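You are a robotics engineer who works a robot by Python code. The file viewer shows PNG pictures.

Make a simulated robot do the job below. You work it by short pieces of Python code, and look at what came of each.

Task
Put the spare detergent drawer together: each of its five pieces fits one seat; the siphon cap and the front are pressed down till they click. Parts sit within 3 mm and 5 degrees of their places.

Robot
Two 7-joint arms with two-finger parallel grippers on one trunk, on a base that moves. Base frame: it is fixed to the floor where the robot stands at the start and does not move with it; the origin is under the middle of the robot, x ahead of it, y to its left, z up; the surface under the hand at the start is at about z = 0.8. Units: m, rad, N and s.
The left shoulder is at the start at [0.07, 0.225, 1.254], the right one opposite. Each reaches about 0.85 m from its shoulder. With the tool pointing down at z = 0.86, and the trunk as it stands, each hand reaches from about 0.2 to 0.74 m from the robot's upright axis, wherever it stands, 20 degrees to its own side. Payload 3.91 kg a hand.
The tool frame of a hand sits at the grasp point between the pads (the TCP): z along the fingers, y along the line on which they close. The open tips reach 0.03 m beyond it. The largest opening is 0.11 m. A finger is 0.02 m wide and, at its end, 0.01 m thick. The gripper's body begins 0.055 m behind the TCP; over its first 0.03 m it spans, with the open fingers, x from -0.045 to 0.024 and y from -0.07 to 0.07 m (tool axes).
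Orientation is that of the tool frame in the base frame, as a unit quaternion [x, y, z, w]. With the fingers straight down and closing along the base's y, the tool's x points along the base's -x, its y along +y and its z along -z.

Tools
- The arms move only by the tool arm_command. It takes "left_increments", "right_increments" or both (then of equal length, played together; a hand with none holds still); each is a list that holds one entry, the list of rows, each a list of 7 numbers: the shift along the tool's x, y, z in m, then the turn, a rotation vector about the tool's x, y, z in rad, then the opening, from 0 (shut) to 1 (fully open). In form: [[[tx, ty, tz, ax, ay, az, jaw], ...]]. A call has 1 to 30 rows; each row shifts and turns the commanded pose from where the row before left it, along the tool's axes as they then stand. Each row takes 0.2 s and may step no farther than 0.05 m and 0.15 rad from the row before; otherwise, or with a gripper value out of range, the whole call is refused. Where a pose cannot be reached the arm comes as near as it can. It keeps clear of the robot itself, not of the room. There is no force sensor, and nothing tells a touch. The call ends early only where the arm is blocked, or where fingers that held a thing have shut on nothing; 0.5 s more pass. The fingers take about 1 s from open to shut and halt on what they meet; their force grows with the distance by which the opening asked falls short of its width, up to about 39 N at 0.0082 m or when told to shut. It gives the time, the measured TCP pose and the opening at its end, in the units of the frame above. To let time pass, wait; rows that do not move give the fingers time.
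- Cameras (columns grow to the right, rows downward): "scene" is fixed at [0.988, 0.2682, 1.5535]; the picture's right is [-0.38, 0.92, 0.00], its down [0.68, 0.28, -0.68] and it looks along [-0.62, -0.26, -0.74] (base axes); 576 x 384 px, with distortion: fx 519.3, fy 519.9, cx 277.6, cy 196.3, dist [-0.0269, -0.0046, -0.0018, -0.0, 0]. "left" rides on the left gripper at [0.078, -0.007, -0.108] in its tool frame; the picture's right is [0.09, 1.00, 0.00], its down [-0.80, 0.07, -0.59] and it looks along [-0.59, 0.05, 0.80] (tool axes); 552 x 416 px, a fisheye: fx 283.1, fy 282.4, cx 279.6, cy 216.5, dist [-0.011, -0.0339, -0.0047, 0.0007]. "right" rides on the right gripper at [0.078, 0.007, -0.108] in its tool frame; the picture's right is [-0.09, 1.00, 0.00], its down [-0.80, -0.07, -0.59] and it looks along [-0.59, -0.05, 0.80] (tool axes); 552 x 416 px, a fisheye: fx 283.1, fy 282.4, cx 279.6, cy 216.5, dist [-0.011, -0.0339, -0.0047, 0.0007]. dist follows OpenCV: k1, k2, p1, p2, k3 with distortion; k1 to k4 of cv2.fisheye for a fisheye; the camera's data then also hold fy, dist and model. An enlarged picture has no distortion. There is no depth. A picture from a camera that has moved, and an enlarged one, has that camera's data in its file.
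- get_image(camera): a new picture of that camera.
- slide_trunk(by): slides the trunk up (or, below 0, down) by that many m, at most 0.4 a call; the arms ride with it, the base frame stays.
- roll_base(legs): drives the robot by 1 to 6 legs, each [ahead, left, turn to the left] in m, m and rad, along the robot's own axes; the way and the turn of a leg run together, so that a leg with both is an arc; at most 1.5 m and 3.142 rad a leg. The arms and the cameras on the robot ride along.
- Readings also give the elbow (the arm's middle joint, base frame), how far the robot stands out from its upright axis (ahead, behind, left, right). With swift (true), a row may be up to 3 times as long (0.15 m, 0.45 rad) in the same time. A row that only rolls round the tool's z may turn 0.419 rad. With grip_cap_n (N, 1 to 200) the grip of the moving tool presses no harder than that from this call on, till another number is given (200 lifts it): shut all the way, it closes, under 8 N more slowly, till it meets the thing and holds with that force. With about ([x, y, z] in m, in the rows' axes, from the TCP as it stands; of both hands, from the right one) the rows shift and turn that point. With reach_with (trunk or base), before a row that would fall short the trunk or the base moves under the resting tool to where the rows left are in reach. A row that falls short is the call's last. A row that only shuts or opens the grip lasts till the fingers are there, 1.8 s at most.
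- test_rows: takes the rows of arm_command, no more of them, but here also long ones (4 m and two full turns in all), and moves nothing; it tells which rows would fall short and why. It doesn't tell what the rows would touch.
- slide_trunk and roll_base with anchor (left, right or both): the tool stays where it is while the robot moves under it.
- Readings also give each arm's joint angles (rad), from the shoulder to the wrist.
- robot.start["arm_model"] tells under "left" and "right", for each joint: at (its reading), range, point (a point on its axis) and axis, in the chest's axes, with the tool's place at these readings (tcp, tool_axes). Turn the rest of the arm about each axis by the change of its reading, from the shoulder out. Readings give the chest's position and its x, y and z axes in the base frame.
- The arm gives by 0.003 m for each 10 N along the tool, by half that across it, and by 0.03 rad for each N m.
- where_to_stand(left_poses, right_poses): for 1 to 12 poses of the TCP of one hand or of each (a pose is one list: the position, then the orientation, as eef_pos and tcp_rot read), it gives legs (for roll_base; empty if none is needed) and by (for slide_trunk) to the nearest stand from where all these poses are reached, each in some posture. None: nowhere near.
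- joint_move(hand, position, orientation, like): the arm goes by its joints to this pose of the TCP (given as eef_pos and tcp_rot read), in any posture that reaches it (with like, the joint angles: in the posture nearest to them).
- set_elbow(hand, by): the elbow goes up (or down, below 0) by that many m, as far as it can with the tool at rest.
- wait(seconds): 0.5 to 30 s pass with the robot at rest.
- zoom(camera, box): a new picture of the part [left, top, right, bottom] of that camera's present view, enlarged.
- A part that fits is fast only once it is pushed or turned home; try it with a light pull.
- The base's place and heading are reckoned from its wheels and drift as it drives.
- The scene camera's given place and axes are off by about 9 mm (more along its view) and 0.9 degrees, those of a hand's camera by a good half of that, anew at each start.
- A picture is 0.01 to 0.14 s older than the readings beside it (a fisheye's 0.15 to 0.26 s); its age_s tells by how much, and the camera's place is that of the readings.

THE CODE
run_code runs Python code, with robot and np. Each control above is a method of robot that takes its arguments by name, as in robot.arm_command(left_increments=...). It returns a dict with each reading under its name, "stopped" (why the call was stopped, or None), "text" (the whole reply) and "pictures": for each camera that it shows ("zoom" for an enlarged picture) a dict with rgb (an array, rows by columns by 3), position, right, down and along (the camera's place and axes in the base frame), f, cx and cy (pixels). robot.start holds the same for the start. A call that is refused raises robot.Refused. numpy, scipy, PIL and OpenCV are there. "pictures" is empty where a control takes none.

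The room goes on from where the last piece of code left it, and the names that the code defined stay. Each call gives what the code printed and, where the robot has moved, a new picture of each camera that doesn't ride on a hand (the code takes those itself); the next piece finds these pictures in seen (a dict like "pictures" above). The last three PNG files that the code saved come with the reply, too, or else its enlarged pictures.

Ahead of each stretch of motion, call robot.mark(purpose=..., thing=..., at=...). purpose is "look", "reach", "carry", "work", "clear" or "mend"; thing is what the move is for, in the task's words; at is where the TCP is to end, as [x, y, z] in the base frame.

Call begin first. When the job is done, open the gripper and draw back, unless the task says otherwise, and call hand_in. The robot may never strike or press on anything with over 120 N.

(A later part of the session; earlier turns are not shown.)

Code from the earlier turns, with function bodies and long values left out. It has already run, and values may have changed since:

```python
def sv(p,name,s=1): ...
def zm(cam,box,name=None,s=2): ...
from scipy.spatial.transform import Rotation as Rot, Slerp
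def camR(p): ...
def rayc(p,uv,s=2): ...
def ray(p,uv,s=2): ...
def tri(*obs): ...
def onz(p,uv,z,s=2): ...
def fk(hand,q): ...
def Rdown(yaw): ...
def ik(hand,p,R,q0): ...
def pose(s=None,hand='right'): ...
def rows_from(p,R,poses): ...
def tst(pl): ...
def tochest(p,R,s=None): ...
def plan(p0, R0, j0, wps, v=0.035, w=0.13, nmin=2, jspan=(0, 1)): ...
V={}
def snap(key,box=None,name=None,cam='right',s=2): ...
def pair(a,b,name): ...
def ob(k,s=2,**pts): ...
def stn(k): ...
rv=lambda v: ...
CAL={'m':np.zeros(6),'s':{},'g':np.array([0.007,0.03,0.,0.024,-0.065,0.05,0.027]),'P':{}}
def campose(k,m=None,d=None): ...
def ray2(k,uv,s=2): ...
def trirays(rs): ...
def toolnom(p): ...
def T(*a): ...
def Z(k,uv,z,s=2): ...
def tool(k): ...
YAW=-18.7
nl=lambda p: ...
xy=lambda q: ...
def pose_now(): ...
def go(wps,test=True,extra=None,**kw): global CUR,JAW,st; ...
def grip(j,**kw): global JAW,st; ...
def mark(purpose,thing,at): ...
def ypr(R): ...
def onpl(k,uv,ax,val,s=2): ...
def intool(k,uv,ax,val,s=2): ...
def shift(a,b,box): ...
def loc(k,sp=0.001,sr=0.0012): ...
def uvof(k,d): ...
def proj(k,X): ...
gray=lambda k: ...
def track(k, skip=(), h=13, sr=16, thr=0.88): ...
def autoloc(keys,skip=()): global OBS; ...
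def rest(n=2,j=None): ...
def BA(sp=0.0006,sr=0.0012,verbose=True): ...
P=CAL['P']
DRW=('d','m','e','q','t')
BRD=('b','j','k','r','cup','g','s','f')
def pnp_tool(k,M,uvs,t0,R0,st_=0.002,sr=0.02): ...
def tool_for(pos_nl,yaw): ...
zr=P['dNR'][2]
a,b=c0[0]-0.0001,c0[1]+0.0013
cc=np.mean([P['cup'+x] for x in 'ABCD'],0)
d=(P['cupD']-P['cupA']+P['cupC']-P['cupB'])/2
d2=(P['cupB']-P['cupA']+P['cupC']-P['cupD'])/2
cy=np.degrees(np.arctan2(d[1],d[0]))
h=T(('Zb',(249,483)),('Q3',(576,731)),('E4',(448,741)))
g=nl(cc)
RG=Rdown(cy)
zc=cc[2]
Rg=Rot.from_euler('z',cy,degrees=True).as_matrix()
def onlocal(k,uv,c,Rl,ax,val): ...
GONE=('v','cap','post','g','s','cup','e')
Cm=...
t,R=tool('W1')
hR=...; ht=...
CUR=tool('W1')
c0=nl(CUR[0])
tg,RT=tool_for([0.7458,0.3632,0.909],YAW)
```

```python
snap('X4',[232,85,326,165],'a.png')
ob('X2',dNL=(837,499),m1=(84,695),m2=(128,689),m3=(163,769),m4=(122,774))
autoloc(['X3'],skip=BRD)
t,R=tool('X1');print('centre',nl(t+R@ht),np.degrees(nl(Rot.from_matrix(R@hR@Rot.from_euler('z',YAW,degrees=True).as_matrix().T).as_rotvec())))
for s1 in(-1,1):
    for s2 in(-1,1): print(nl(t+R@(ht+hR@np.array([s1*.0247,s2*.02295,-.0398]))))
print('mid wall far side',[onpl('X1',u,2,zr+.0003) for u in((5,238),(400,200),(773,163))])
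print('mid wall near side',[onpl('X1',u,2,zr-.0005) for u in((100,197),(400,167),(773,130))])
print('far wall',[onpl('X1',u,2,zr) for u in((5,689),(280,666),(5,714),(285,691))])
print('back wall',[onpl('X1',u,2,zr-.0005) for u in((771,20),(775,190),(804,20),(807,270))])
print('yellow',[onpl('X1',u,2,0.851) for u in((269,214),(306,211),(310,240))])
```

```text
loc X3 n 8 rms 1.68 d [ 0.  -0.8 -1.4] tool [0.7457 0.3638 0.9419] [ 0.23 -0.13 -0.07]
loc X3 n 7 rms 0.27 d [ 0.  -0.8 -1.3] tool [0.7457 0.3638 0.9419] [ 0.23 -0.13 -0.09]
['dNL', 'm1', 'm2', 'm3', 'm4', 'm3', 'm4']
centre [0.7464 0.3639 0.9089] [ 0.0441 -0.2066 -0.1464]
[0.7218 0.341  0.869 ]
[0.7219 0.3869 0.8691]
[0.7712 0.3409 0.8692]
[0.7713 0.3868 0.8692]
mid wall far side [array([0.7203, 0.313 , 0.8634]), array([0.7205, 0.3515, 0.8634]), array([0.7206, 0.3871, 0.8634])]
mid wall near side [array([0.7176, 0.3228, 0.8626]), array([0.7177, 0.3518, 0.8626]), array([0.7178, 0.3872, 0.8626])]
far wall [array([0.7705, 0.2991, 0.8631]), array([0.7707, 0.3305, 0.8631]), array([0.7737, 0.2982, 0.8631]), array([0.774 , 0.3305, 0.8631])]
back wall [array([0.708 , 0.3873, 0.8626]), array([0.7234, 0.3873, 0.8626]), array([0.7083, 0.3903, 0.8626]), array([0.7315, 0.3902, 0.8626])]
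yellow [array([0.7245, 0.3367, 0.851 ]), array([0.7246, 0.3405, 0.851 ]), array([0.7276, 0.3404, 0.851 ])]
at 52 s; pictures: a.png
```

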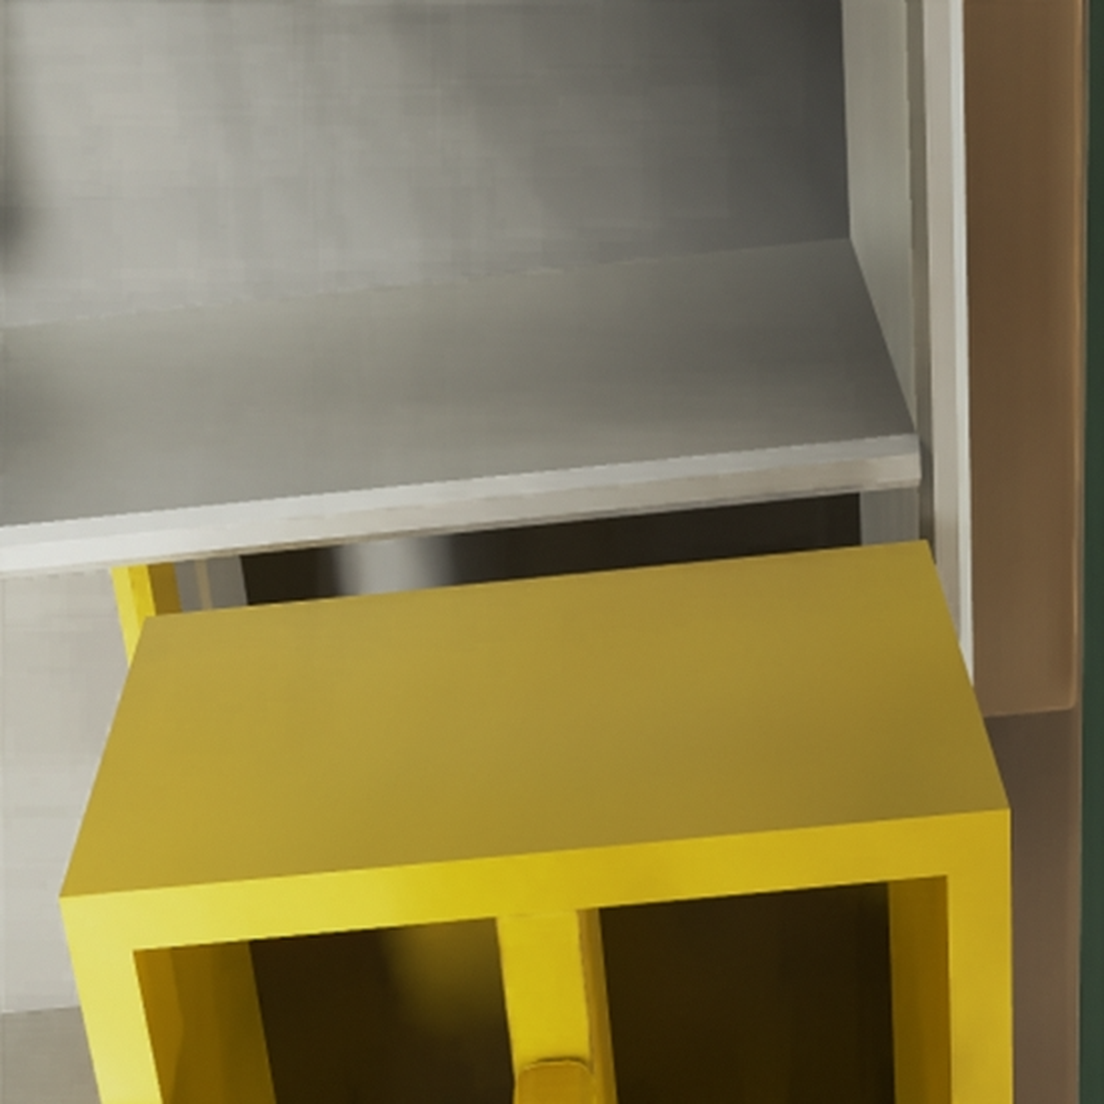

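```python
CUR=tool('X1');c0=nl(CUR[0]);a,b=c0[0]-0.0007,c0[1]-0.0002;RT=CUR[1]
mark('carry','yellow cup',xy([a,b,0.889]))
go([(xy([a,b,0.938]),RT,0),(xy([a,b,0.929]),RT,0)],v=0.005)
if nl(pose()[0])[2]<0.9325:
    go([(xy([a,b,0.8885]),RT,0)],v=0.008,extra=rest())
snap('Y1',[205,100,355,250],'a.png');snap('Y',None,'b.png');snap('Y2',[100,20,360,170]);snap('Y3',[10,60,220,290])
autoloc(['Y2','Y3'],skip=BRD)
```

```text
rows 4 stop None nl [0.7451 0.3638 0.9295] err mm [0.1 0.2 0.5] rot err deg [0.01 0.05 0.03] open 0.0025 q [1.375, 0.911, -1.71, 0.916, -1.255, 0.082, 2.328] chest [0.1408, 0.3309, 1.3232]
rows 9 stop None nl [0.7459 0.3653 0.8908] err mm [0.9 1.7 2.3] rot err deg [0.01 0.05 0.03] open 0.0025 q [1.318, 0.85, -1.772, 0.829, -1.159, 0.134, 2.327] chest [0.1402, 0.3311, 1.3231]
loc Y2 n 11 rms 1.39 d [-0.9 -1.1  0.1] tool [0.7449 0.3637 0.8909] [ 0.15 -0.11 -0.03]
loc Y2 n 10 rms 0.34 d [-0.9 -1.1  0.1] tool [0.7449 0.3637 0.8909] [ 0.14 -0.11 -0.05]
['dNL', 'm1', 'm2', 'm3', 'm4', 'dNL', 'm1', 'm2', 'm3', 'm4']
at 55 s; pictures: scene, a.png, b.png
```

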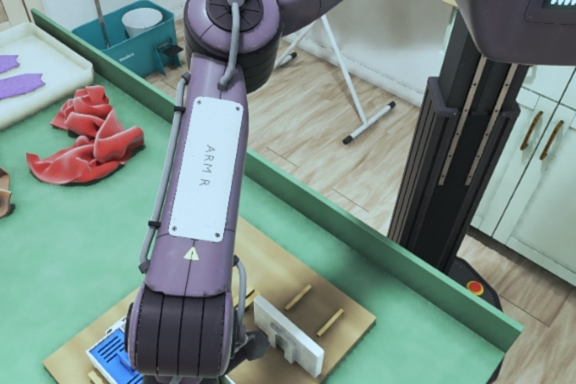

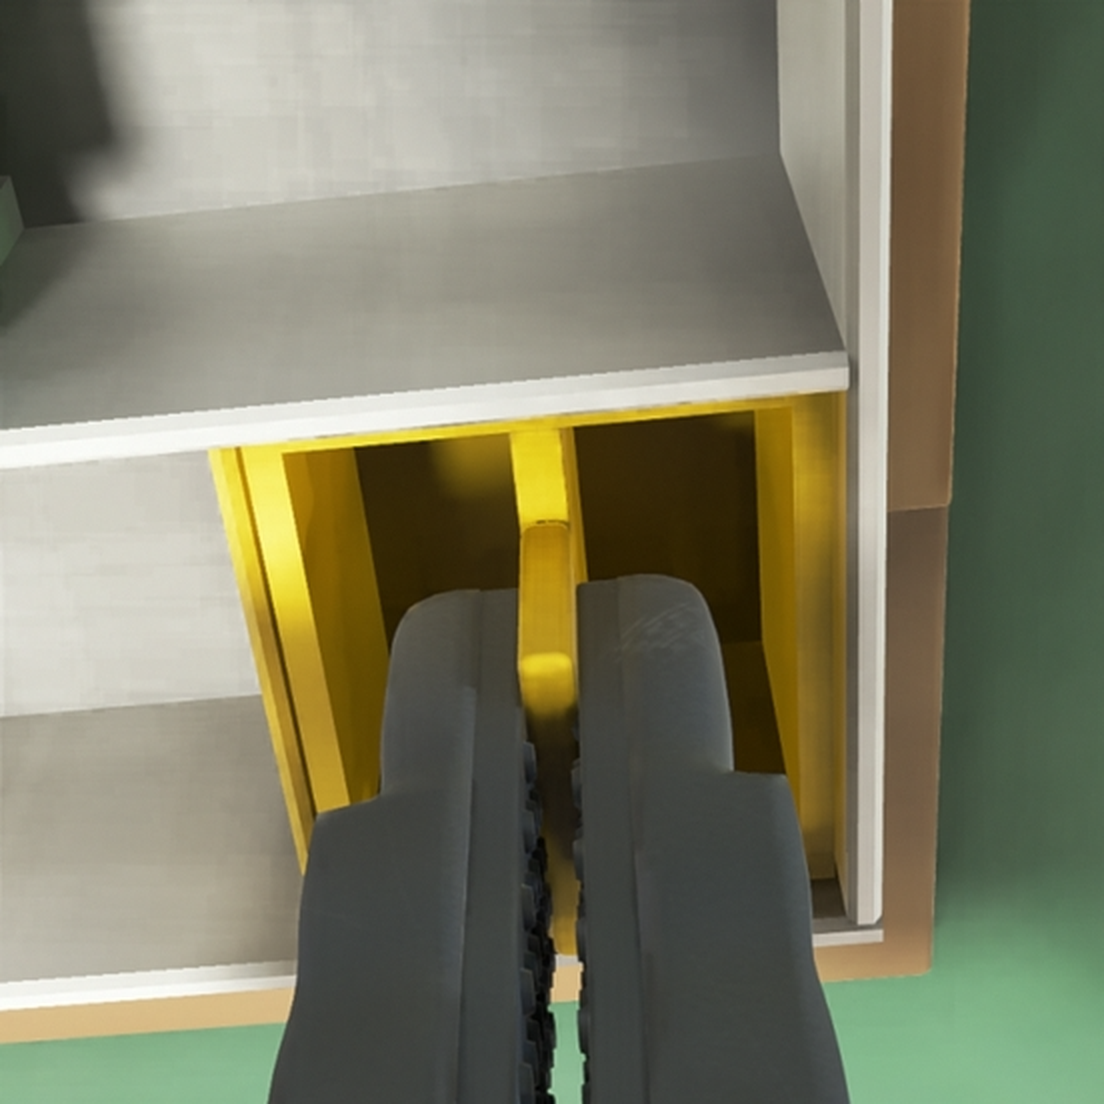

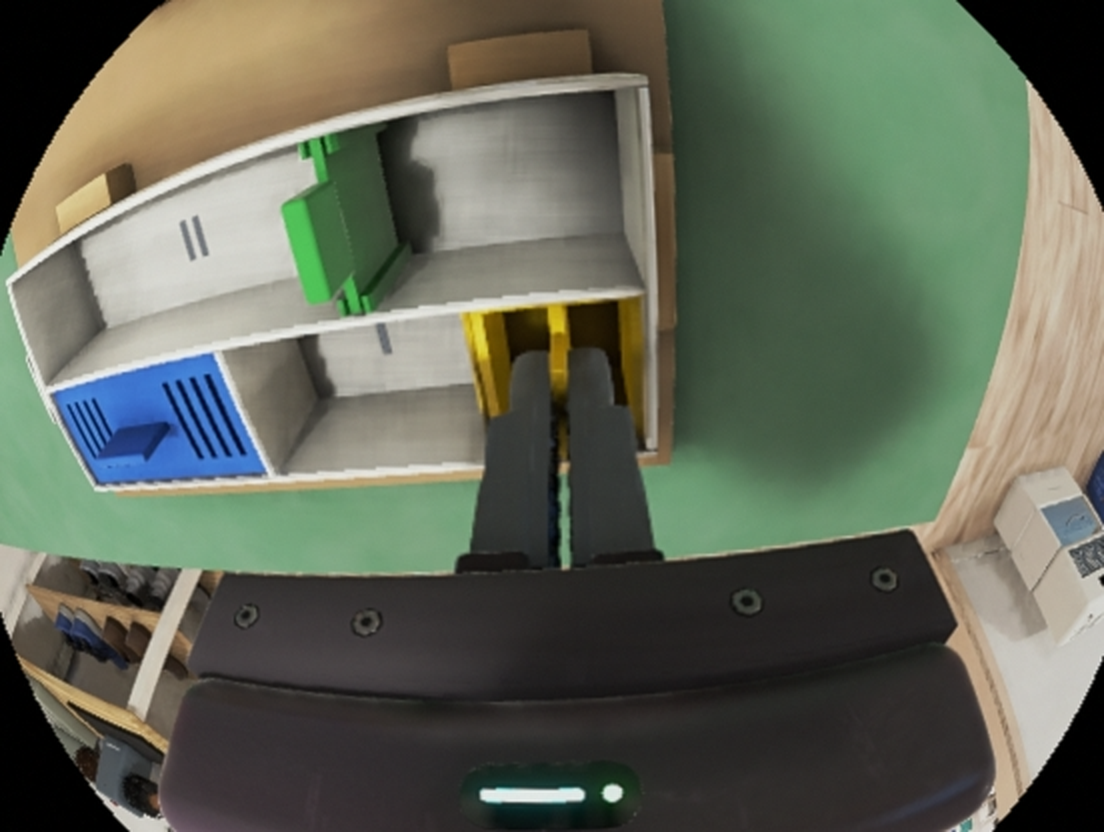

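```python
sv(V['Q5'],'a.png',2);snap('ZF',[240,295,336,359],'b.png',cam='scene')
fc=np.mean([P['f%d'%i] for i in(1,2,3,4)],0);d=(P['f3']+P['f4']-P['f1']-P['f2'])/2;fy=np.degrees(np.arctan2(d[1],d[0]));print(nl(fc),fy,[nl(P['f%d'%i]) for i in(1,2,3,4)])
# rail
for nm,a_ in dict(outer_near_top=(('Q2',(305,291)),('U4',(691,627)),('L5',(222,141))),outer_far_top=(('Q1',(586,191)),('U4',(332,726))),inner_near_top=(('Q2',(304,338)),('U4',(714,665)),('L5',(274,137))),inner_far_top=(('Q1',(590,231)),('U4',(351,760)),('L5',(456,613))),outer_near_bot=(('Q2',(212,239)),('U4',(890,453)))).items():
    X,e=T(*a_);print(nm,nl(X),e)
print([onpl('Q1',u,2,0.8615) for u in((586,191),(590,231),(986,140),(985,183),(689,222),(692,268),(888,199),(887,248))])
```

```text
[0.5523 0.335  0.8294] 69.16585278908354 [array([0.5507, 0.2952, 0.8207]), array([0.551 , 0.2951, 0.8382]), array([0.5538, 0.3751, 0.8207]), array([0.5538, 0.3748, 0.8382])]
outer_near_top [0.7009 0.1432 0.8597] [0.25 0.29 0.1 ]
outer_far_top [0.737  0.1434 0.8597] [0.14 0.14]
inner_near_top [0.7009 0.1467 0.8601] [0.23 0.25 0.05]
inner_far_top [0.7369 0.1466 0.8601] [0.13 0.35 0.41]
outer_near_bot [0.7009 0.1432 0.8182] [0.27 0.27]
[array([0.737 , 0.143 , 0.8615]), array([0.737 , 0.1463, 0.8615]), array([0.7015, 0.1428, 0.8615]), array([0.7013, 0.1462, 0.8615]), array([0.7279, 0.1465, 0.8615]), array([0.7278, 0.1504, 0.8615]), array([0.71  , 0.1466, 0.8615]), array([0.7099, 0.1506, 0.8615])]
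at 55 s; pictures: a.png, b.png
```

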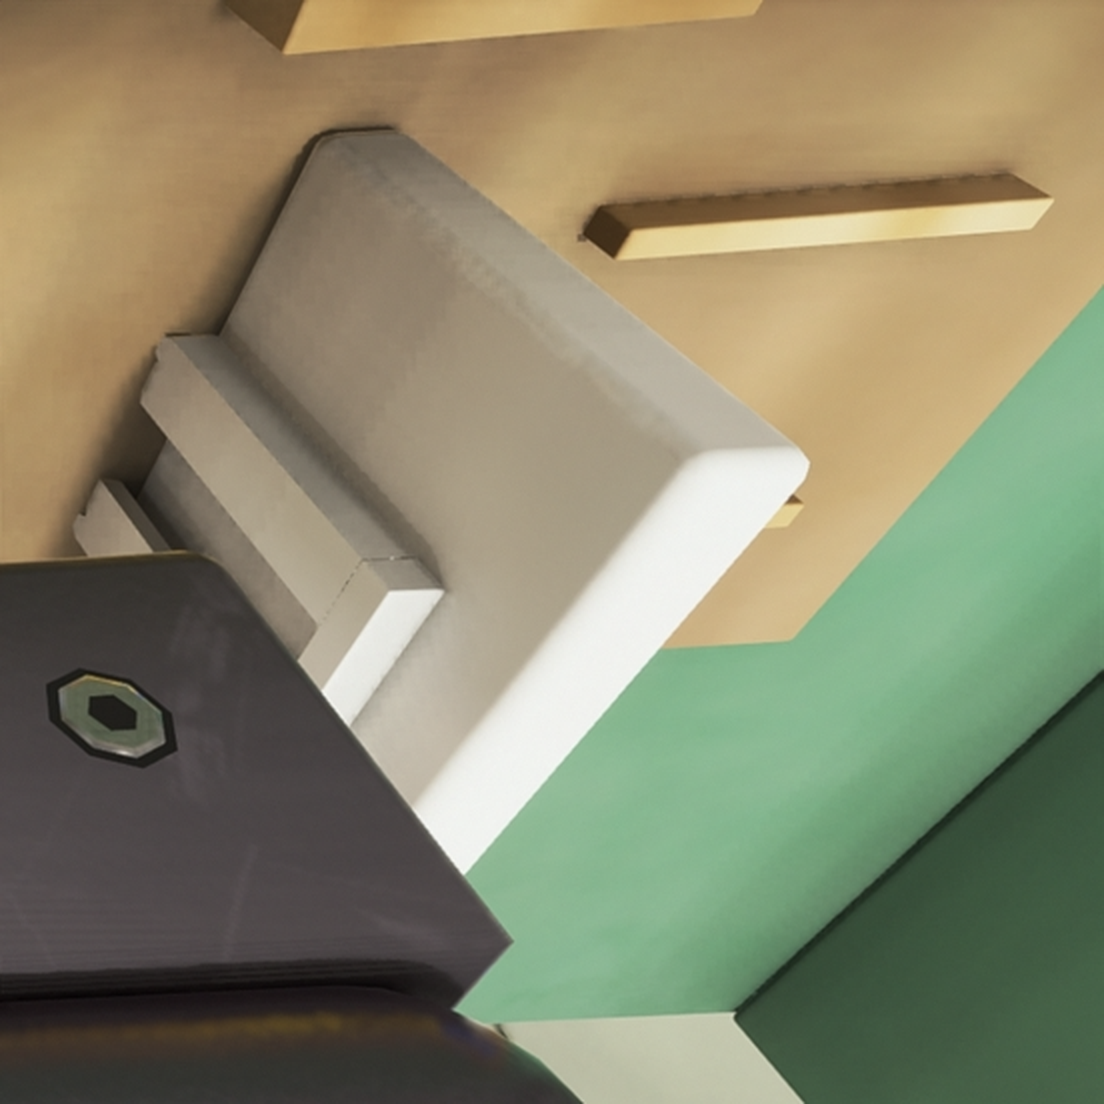

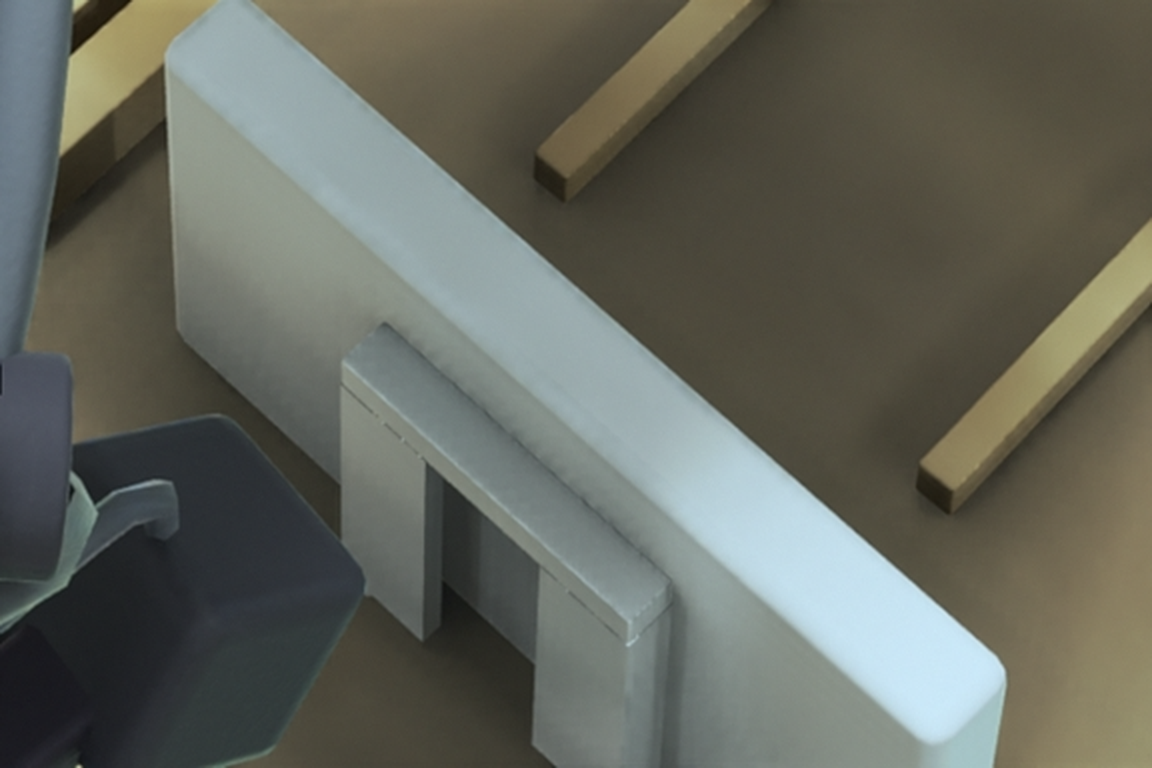

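```python
Rf=Rot.from_euler('z',fy,degrees=True).as_matrix();f0=np.array([fc[0],fc[1],0])
Lc_=lambda X:Rf.T@(X-f0)
sq=stn('Q5');keep=CAL['s'][sq].copy();CAL['s'][sq]=keep+np.r_[xy([0.0006,0,0]),0,0,0]
print('chk',[(onpl('Q5',u,2,P['r11'][2])-nl(P[n]))*1000 for n,u in dict(r11=(1054,197),r12=(1031,229),r13=(632,229),r14=(616,261)).items()])
for nm,a_ in dict(capback=(('ZF',(386,321)),('Q5',(445,588))),capout=(('ZF',(342,361)),('Q5',(389,591))),capoutlow=(('ZF',(342,384)),('Q5',(363,561))),lipbot=(('ZF',(423,641)),('Q5',(140,401))),lipbot2=(('ZF',(532,742)),('Q5',(101,480))),lipbot3=(('Zc',(700,610)),('Q5',(72,529))),slottop=(('ZF',(425,459)),('Q5',(318,626)))).items():
    X,e=T(*a_);print(nm,Lc_(X),e)
CAL['s'][sq]=keep
zc_=T(('ZF',(342,361)),('Q5',(389,591)))[0][2]
print([Lc_(Z('ZF',u,zc_)) for u in((386,321),(342,361),(627,622),(671,580))])
for z in(0.880,0.8825): print(z,[Lc_(Z('ZF',u,z)) for u in((250,0),(1000,660),(175,70),(920,740))],[Lc_(Z('A1',u,z)) for u in((430,96),(1100,173))],[Lc_(Z('C3',u,z)) for u in((80,761),(850,726),(80,690),(890,651))])
```

```text
chk [array([0.0491, 0.4179, 0.    ]), array([-0.4404,  0.8499, -0.0072]), array([ 0.4101, -0.1641,  0.0115]), array([-0.3284,  0.5987,  0.0055])]
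capback [-0.0237 -0.0138  0.8663] [0.23 0.23]
capout [-0.0237 -0.0213  0.8663] [0.21 0.21]
capoutlow [-0.0237 -0.0214  0.8609] [0.14 0.14]
lipbot [-0.0097 -0.0213  0.8132] [0.24 0.24]
lipbot2 [ 0.0094 -0.0214  0.8132] [0.39 0.39]
lipbot3 [ 0.0235 -0.0214  0.8119] [0.36 0.36]
slottop [-0.0095 -0.0215  0.8608] [0.36 0.36]
[array([-0.0238, -0.0136,  0.8664]), array([-0.0238, -0.0211,  0.8664]), array([ 0.0237, -0.0213,  0.8664]), array([ 0.0238, -0.0139,  0.8664])]
0.88 [array([-0.0615,  0.0003,  0.88  ]), array([0.0614, 0.0001, 0.88  ]), array([-0.0608, -0.0131,  0.88  ]), array([ 0.0614, -0.0135,  0.88  ])] [array([-0.0611, -0.0141,  0.88  ]), array([ 0.0452, -0.0142,  0.88  ])] [array([-0.0601, -0.0144,  0.88  ]), array([ 0.063 , -0.0146,  0.88  ]), array([-0.0615, -0.    ,  0.88  ]), array([ 0.0603, -0.0003,  0.88  ])]
0.8825 [array([-0.0603, -0.0008,  0.8825]), array([ 0.0621, -0.0009,  0.8825]), array([-0.0597, -0.0141,  0.8825]), array([ 0.0621, -0.0145,  0.8825])] [array([-0.0608, -0.0129,  0.8825]), array([ 0.0444, -0.013 ,  0.8825])] [array([-0.0608, -0.0123,  0.8825]), array([ 0.0596, -0.0125,  0.8825]), array([-0.0622,  0.0017,  0.8825]), array([0.057 , 0.0015, 0.8825])]
at 55 s; pictures: none, as the robot has not moved
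```

```python
fo=f0+Rf@np.array([0,-0.0069,0.881]);g=nl(fo);RG=Rdown(fy);print(g)
mark('clear','yellow cup',xy([a,b,0.925]))
grip(0.16)
CUR=(xy([a+0.0003,b+0.0005,0.889]),tool('Y1')[1])
mark('reach','drawer front',xy([g[0],g[1],0.897]))
go([(xy([a,b,0.915]),CUR[1],0.16),(xy([0.725,0.36,0.934]),Rdown(-8),0.18),(xy([g[0]+0.015,g[1]+0.002,0.936]),Rdown(fy-5),0.3),(xy([g[0],g[1],0.921]),RG,0.3)],v=0.028,extra=rest(2,0.3))
snap('AA',None,'a.png');snap('AA1',[180,60,380,280],'b.png');snap('AA2',[20,10,230,270],'c.png');snap('AA3',[320,80,470,240])
```

```text
[0.5592 0.3348 0.881 ]
grip None 0.0177 [0.7454 0.3631 0.8889] err mm [ 0.4 -0.6  0.4] rot err deg [-0.12  0.15  0.03]
rows 16 stop None nl [0.5578 0.3339 0.9229] err mm [-1.4 -0.9  1.9] rot err deg [ 0.18 -0.14 -0.36] open 0.0327 q [1.431, 1.332, -1.88, 1.88, -1.145, -0.168, 1.292] chest [0.1405, 0.3313, 1.3231]
at 60 s; pictures: scene, a.png, b.png, c.png
```

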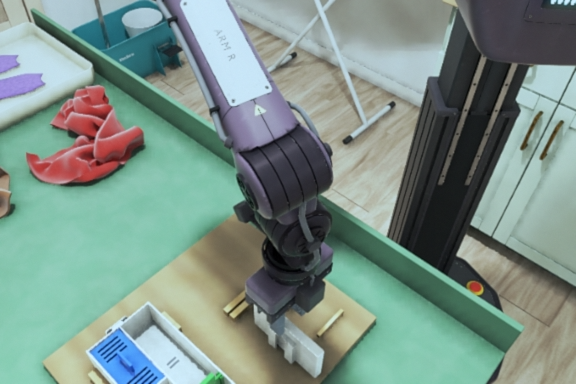

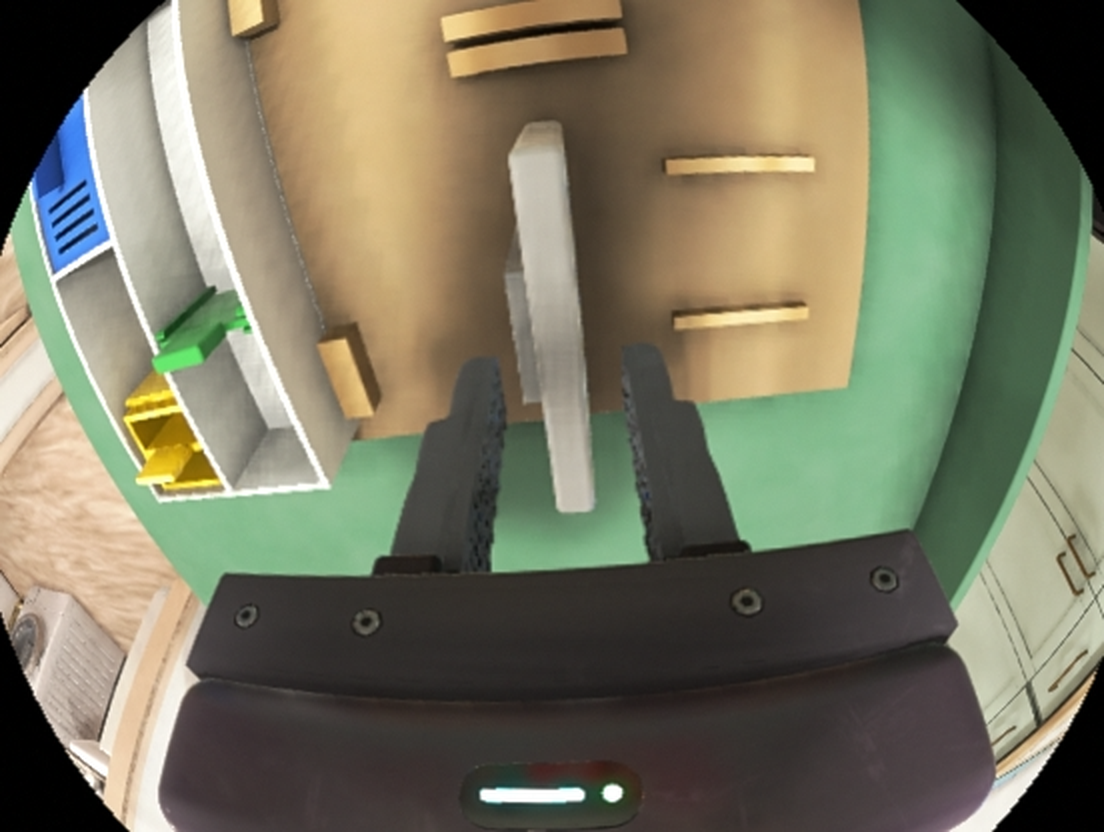

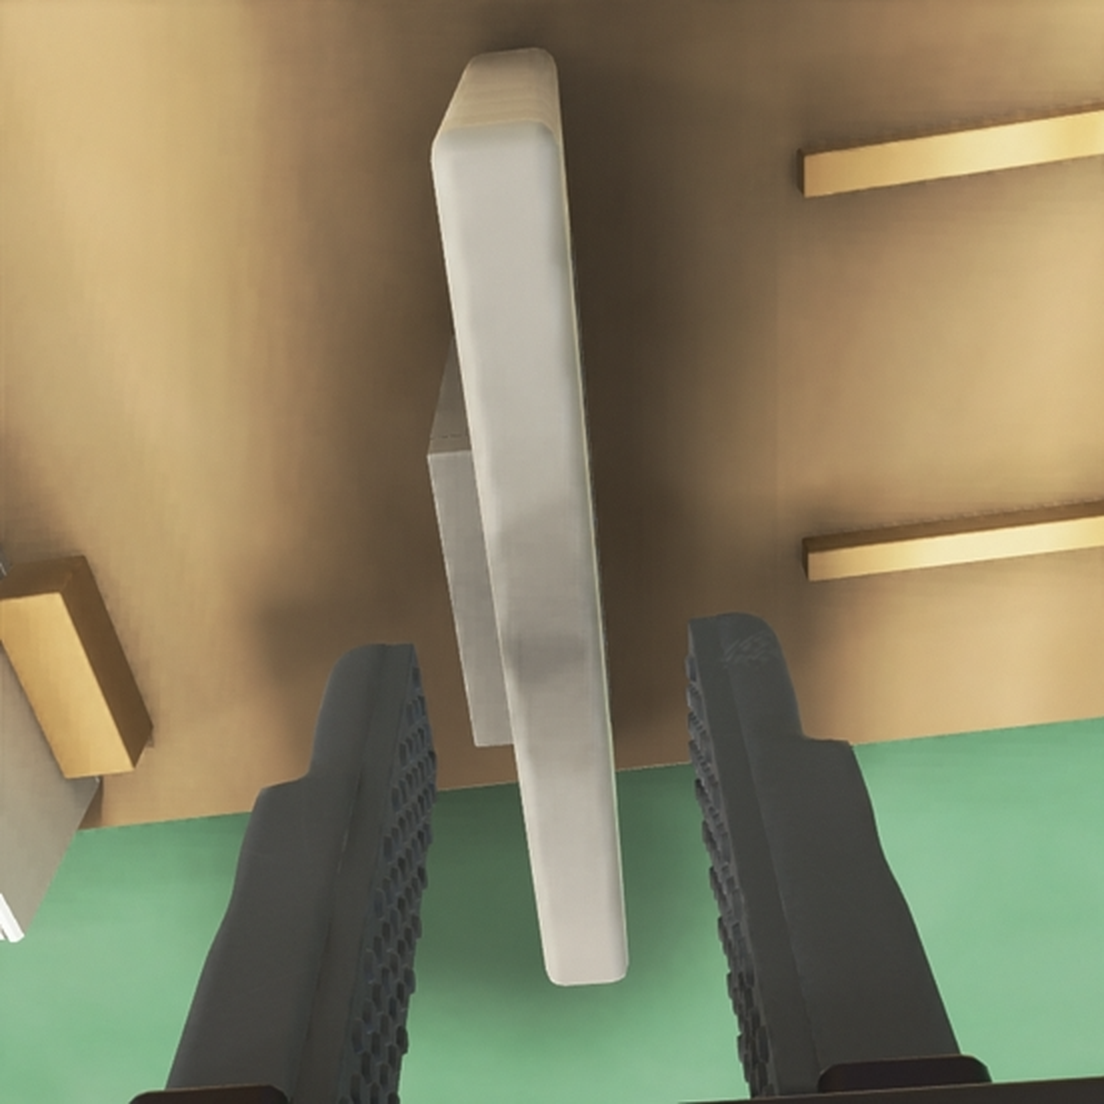

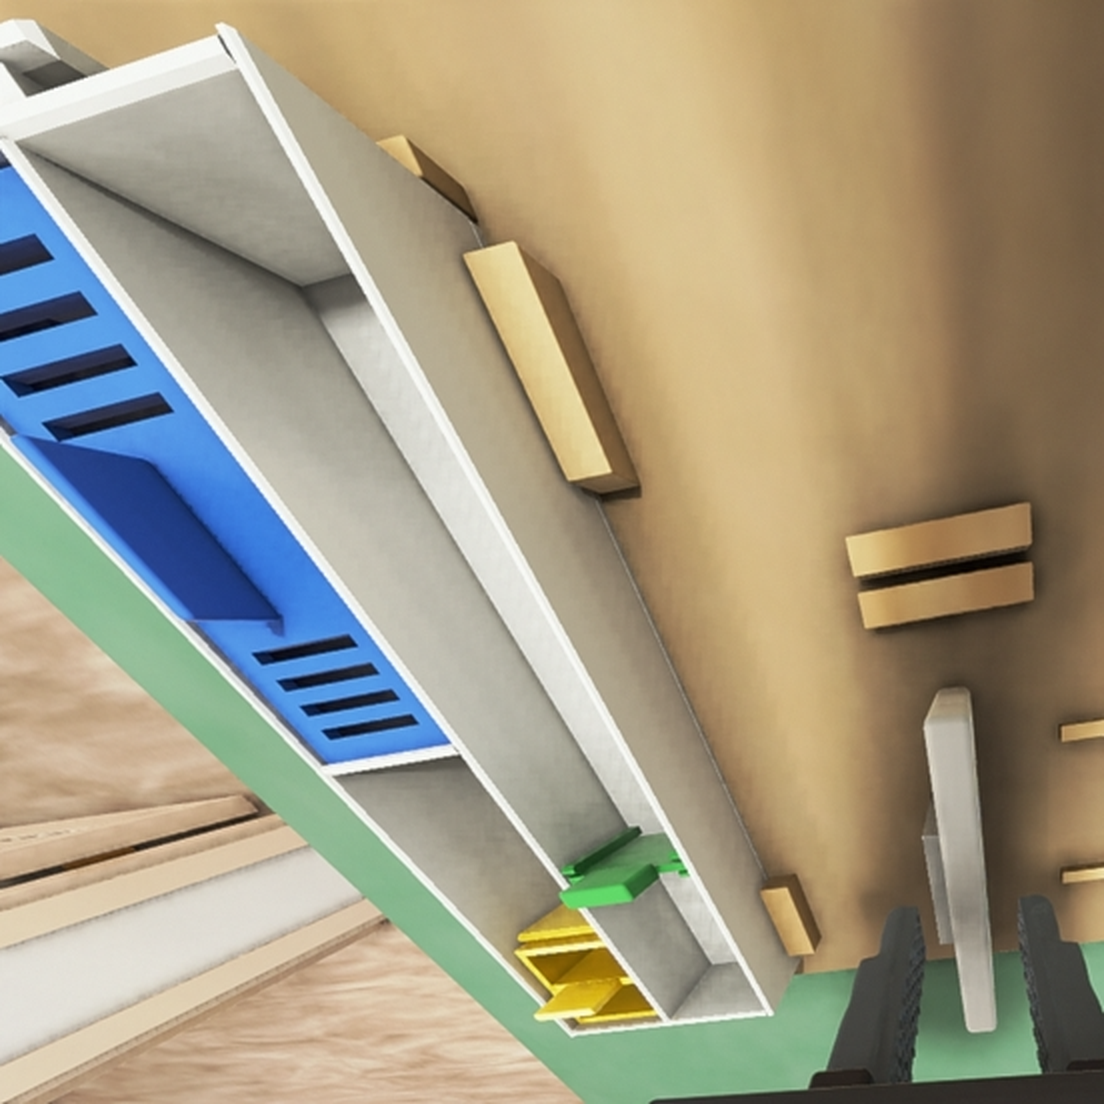

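```python
ob('AA1',r13=(804,155),r14=(805,197),r23=(807,553),r24=(809,581),k1=(60,593),k2=(134,770),k3=(66,778))
ob('AA2',j1=(514,241),j2=(613,472),j3=(569,483),j4=(464,254))
autoloc(['AA3'],skip=DRW+('f',))
print([Lc_(Z('AA1',u,0.8663)) for u in((427,456),(477,746))])
print([Lc_(Z('AA1',u,0.879)) for u in((432,170),(472,450),(547,970),(563,170),(590,450),(627,965),(590,985))])
CUR=tool('AA1');print(Lc_(CUR[0]))
tg=xy([g[0],g[1],0.8972])
mark('reach','drawer front',tg)
go([(tg,RG,0.24)],v=0.013)
grip(0.0)
snap('AB1',[180,70,380,290],'a.png');snap('AB2',[80,10,230,270]);snap('AB3',[320,80,470,240]);snap('AB4',[225,110,320,205],'b.png');snap('ABS',[240,295,336,359],'c.png',cam='scene')
autoloc(['AB1','AB2','AB3'],skip=DRW+('f',))
```

```text
loc AA3 n 18 rms 0.67 d [ 1.2 -0.3  0.3] tool [0.5584 0.3341 0.922 ] [ 0.04 -0.32 87.57]
loc AA3 n 17 rms 0.48 d [ 1.2 -0.2  0.3] tool [0.5584 0.3341 0.922 ] [ 0.03 -0.32 87.57]
['r13', 'r14', 'r23', 'r24', 'k1', 'k2', 'k3', 'j1', 'j2', 'j3', 'j4', 'r11', 'r12', 'r13', 'r14', 'r22', 'b2']
[array([-0.0236, -0.0215,  0.8663]), array([ 0.024 , -0.0213,  0.8663])]
[array([-0.0599, -0.014 ,  0.879 ]), array([-0.0286, -0.014 ,  0.879 ]), array([ 0.0619, -0.014 ,  0.879 ]), array([-0.0585,  0.0001,  0.879 ]), array([-0.0271,  0.0005,  0.879 ]), array([ 0.0621, -0.0005,  0.879 ]), array([ 0.0662, -0.0071,  0.879 ])]
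[-0.0007 -0.0061  0.922 ]
rows 3 stop None nl [0.5592 0.3341 0.8973] err mm [-0.  -0.7  0.1] rot err deg [-0.21  0.3   0.06] open 0.0267 q [1.377, 1.285, -1.897, 1.817, -1.086, -0.171, 1.265] chest [0.1408, 0.3314, 1.3232]
grip None 0.0123 [0.5595 0.3337 0.8975] err mm [ 0.2 -1.1  0.3] rot err deg [-0.23  0.46  0.06]
loc AB1 n 20 rms 0.91 d [ 0.3 -0.1  0.3] tool [0.5599 0.3339 0.8975] [ 0.13  0.49 87.86]
loc AB1 n 18 rms 0.49 d [ 0.3 -0.   0.2] tool [0.5599 0.334  0.8974] [ 0.13  0.5  87.87]
['r13', 'r14', 'r23', 'r24', 'k2', 'k1', 'k2', 'k3', 'k4', 'j2', 'r11', 'r12', 'r13', 'r14', 'r22', 'r23', 'r24', 'b2']
at 62 s; pictures: scene, a.png, b.png, c.png
```

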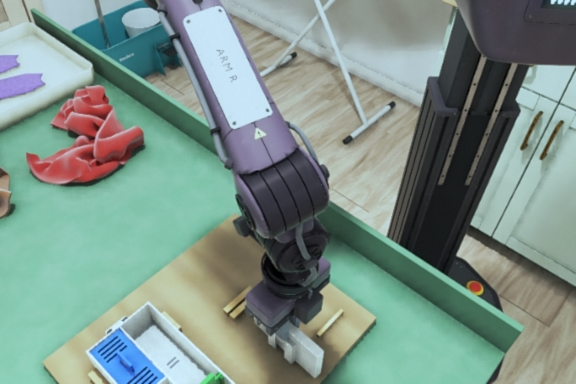

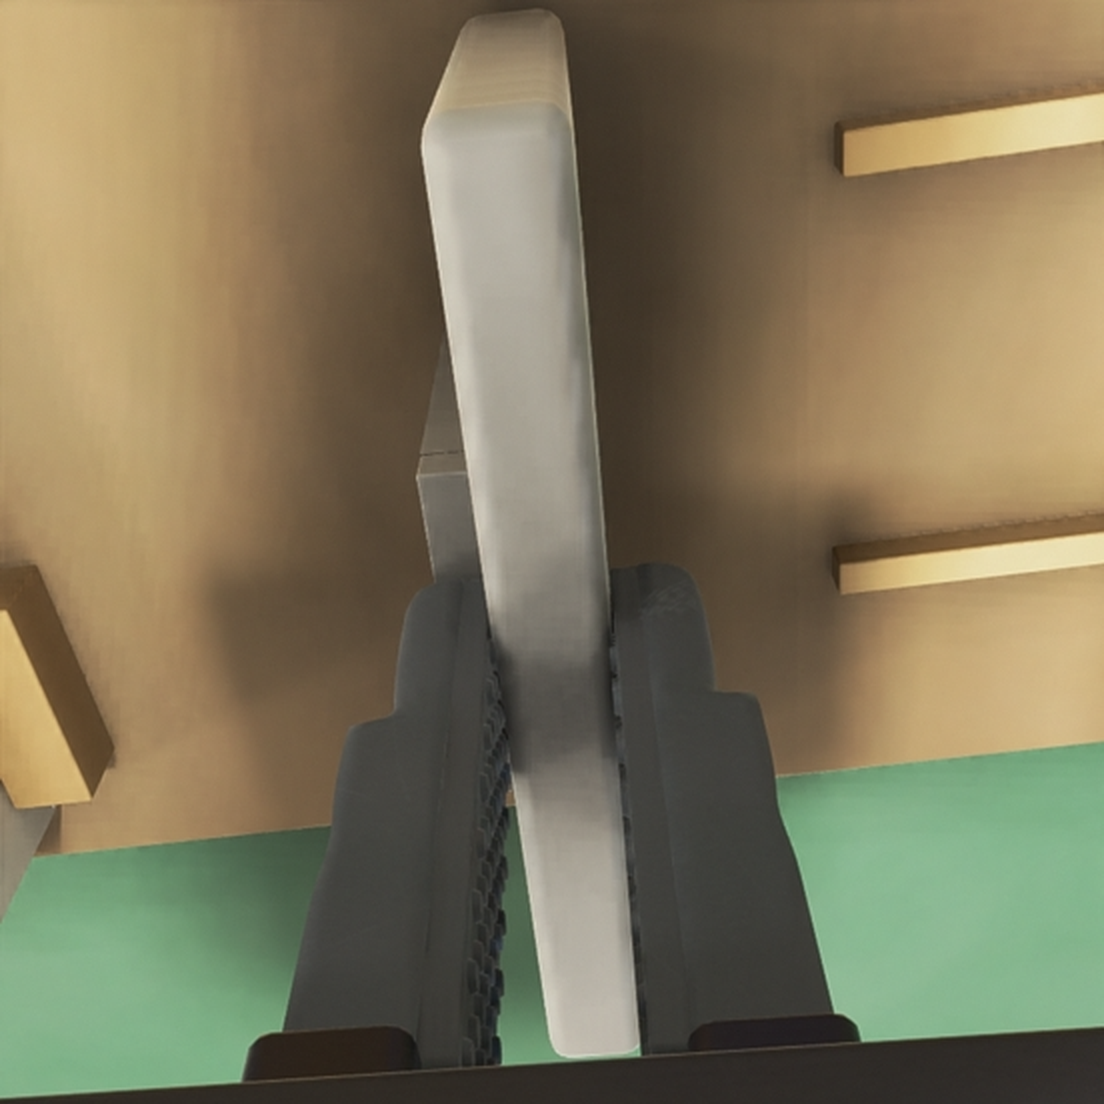

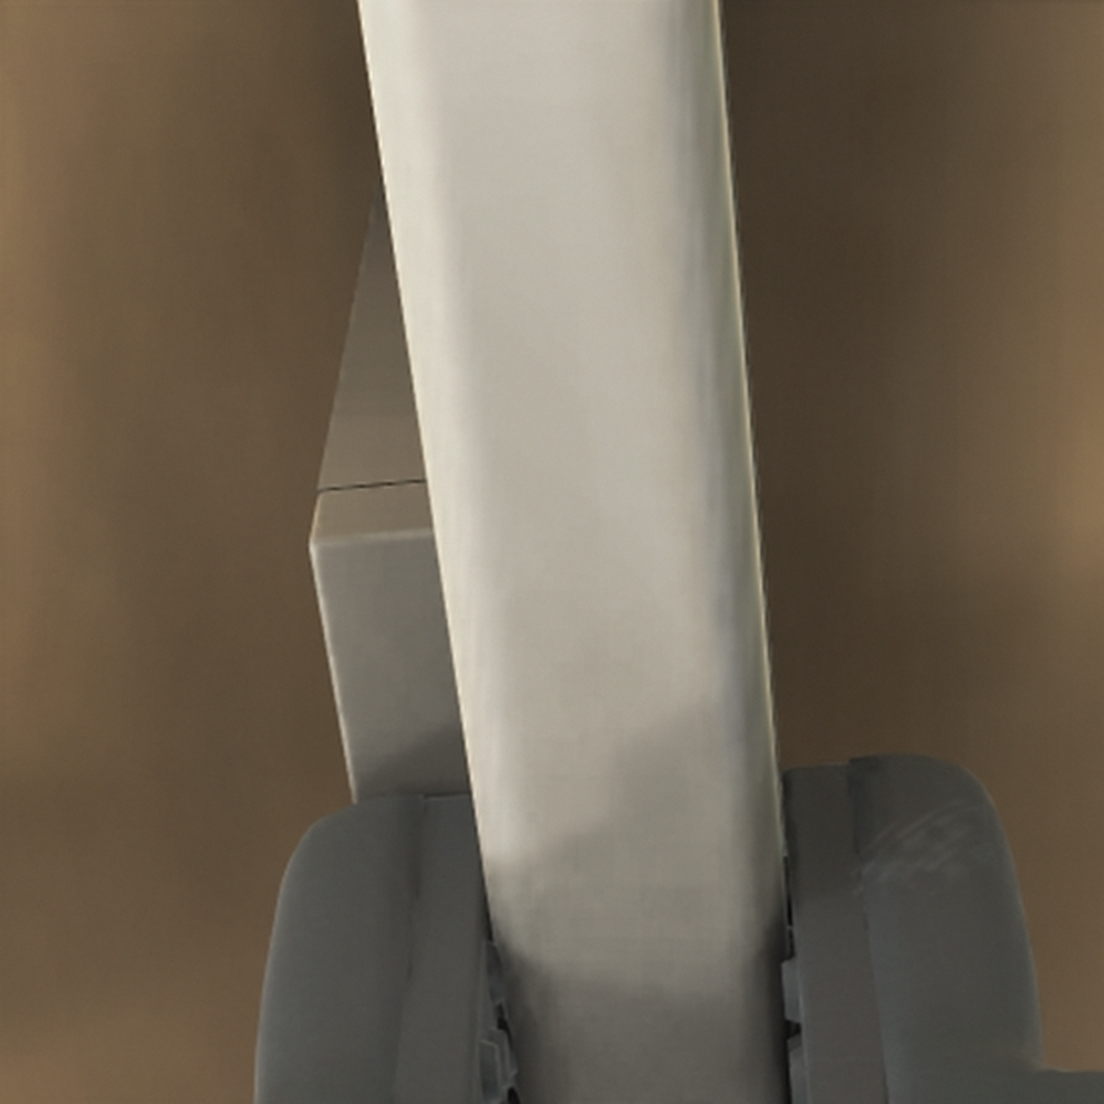

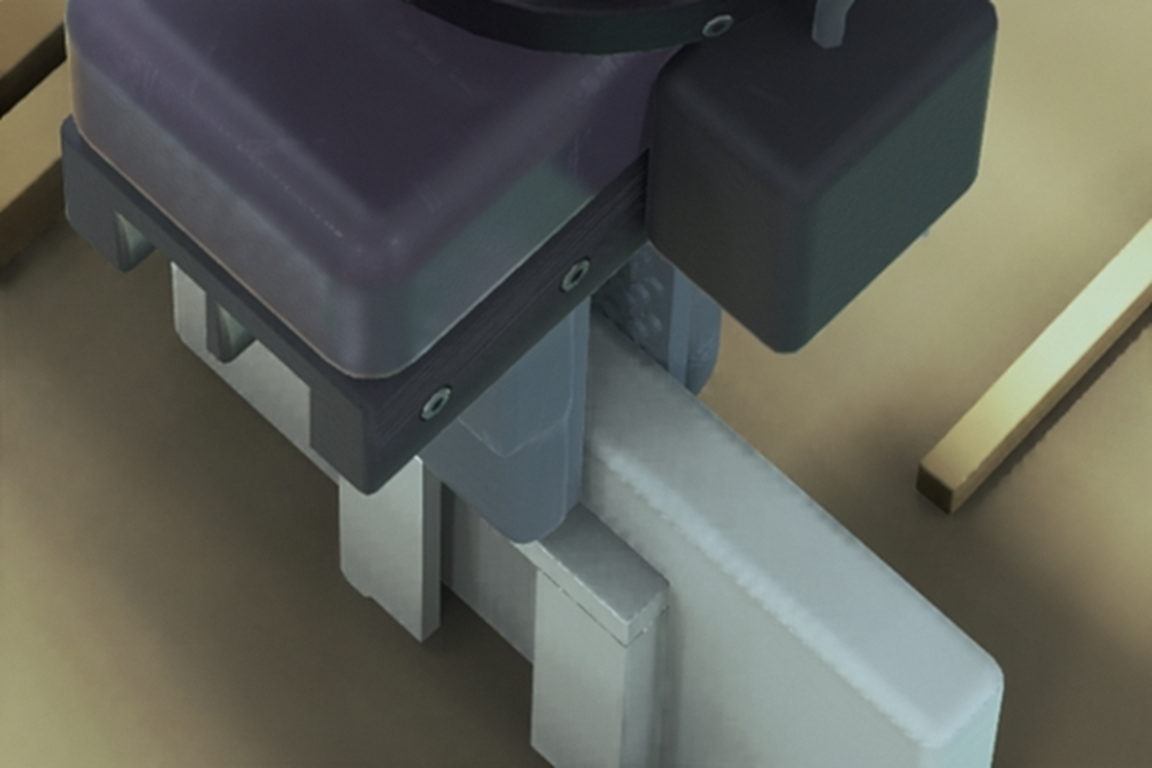

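```python
GONE+=('f',)
t,R=tool('AB1')
hR=R.T@Rf;e=Rot.from_matrix(hR@np.diag([-1.,1,-1])).as_rotvec();print(np.degrees(e))
cr=intool('AB4',(310,544),2,0.0312);print(cr,intool('AB4',(374,205),0,cr[0]),intool('AB4',(353,800),2,0.0312),[intool('AB1',u,2,0.0185) for u in((423,160),(468,480),(552,1040))])
hR=rv(np.radians([0.1,np.degrees(e[1]),0.0]))@np.diag([-1.,1,-1]);ht=cr+hR@np.array([0.0237,0,0])
CUR=tool('AB1');c0=nl(CUR[0])
tg,RT=tool_for([0.7195,0.1502,0.869+0.0538],YAW+180);print(nl(tg))
mark('carry','drawer front',tg)
go([(xy([c0[0],c0[1],0.925]),CUR[1],0),(xy([0.578,0.312,0.968]),Rdown(80),0),(xy([0.705,0.15,0.974]),Rdown(154),0),(tg+[0,0,0.009],RT,0),(tg,RT,0)],v=0.03,extra=rest(2))
snap('AC',None,'a.png');snap('AC1',[170,70,370,290],'b.png');snap('ACS',[76,280,172,354],'c.png',cam='scene')
```

```text
[ 0.4022 -0.2452  0.0051]
[ 0.0226 -0.0145  0.0312] [ 0.0226 -0.0146  0.0796] [ 0.0087 -0.0145  0.0312] [array([ 0.0589, -0.007 ,  0.0185]), array([ 0.0274, -0.0072,  0.0185]), array([-0.0636, -0.0069,  0.0185])]
[0.7204 0.1358 0.9539]
rows 17 stop None nl [0.723  0.1357 0.9534] err mm [ 2.5 -0.1 -0.5] rot err deg [ 0.17 -0.21  0.17] open 0.0123 q [1.497, 1.47, -1.871, 1.197, -1.206, 0.124, -1.089] chest [0.14, 0.3296, 1.3257]
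at 65 s; pictures: scene, a.png, b.png, c.png
```

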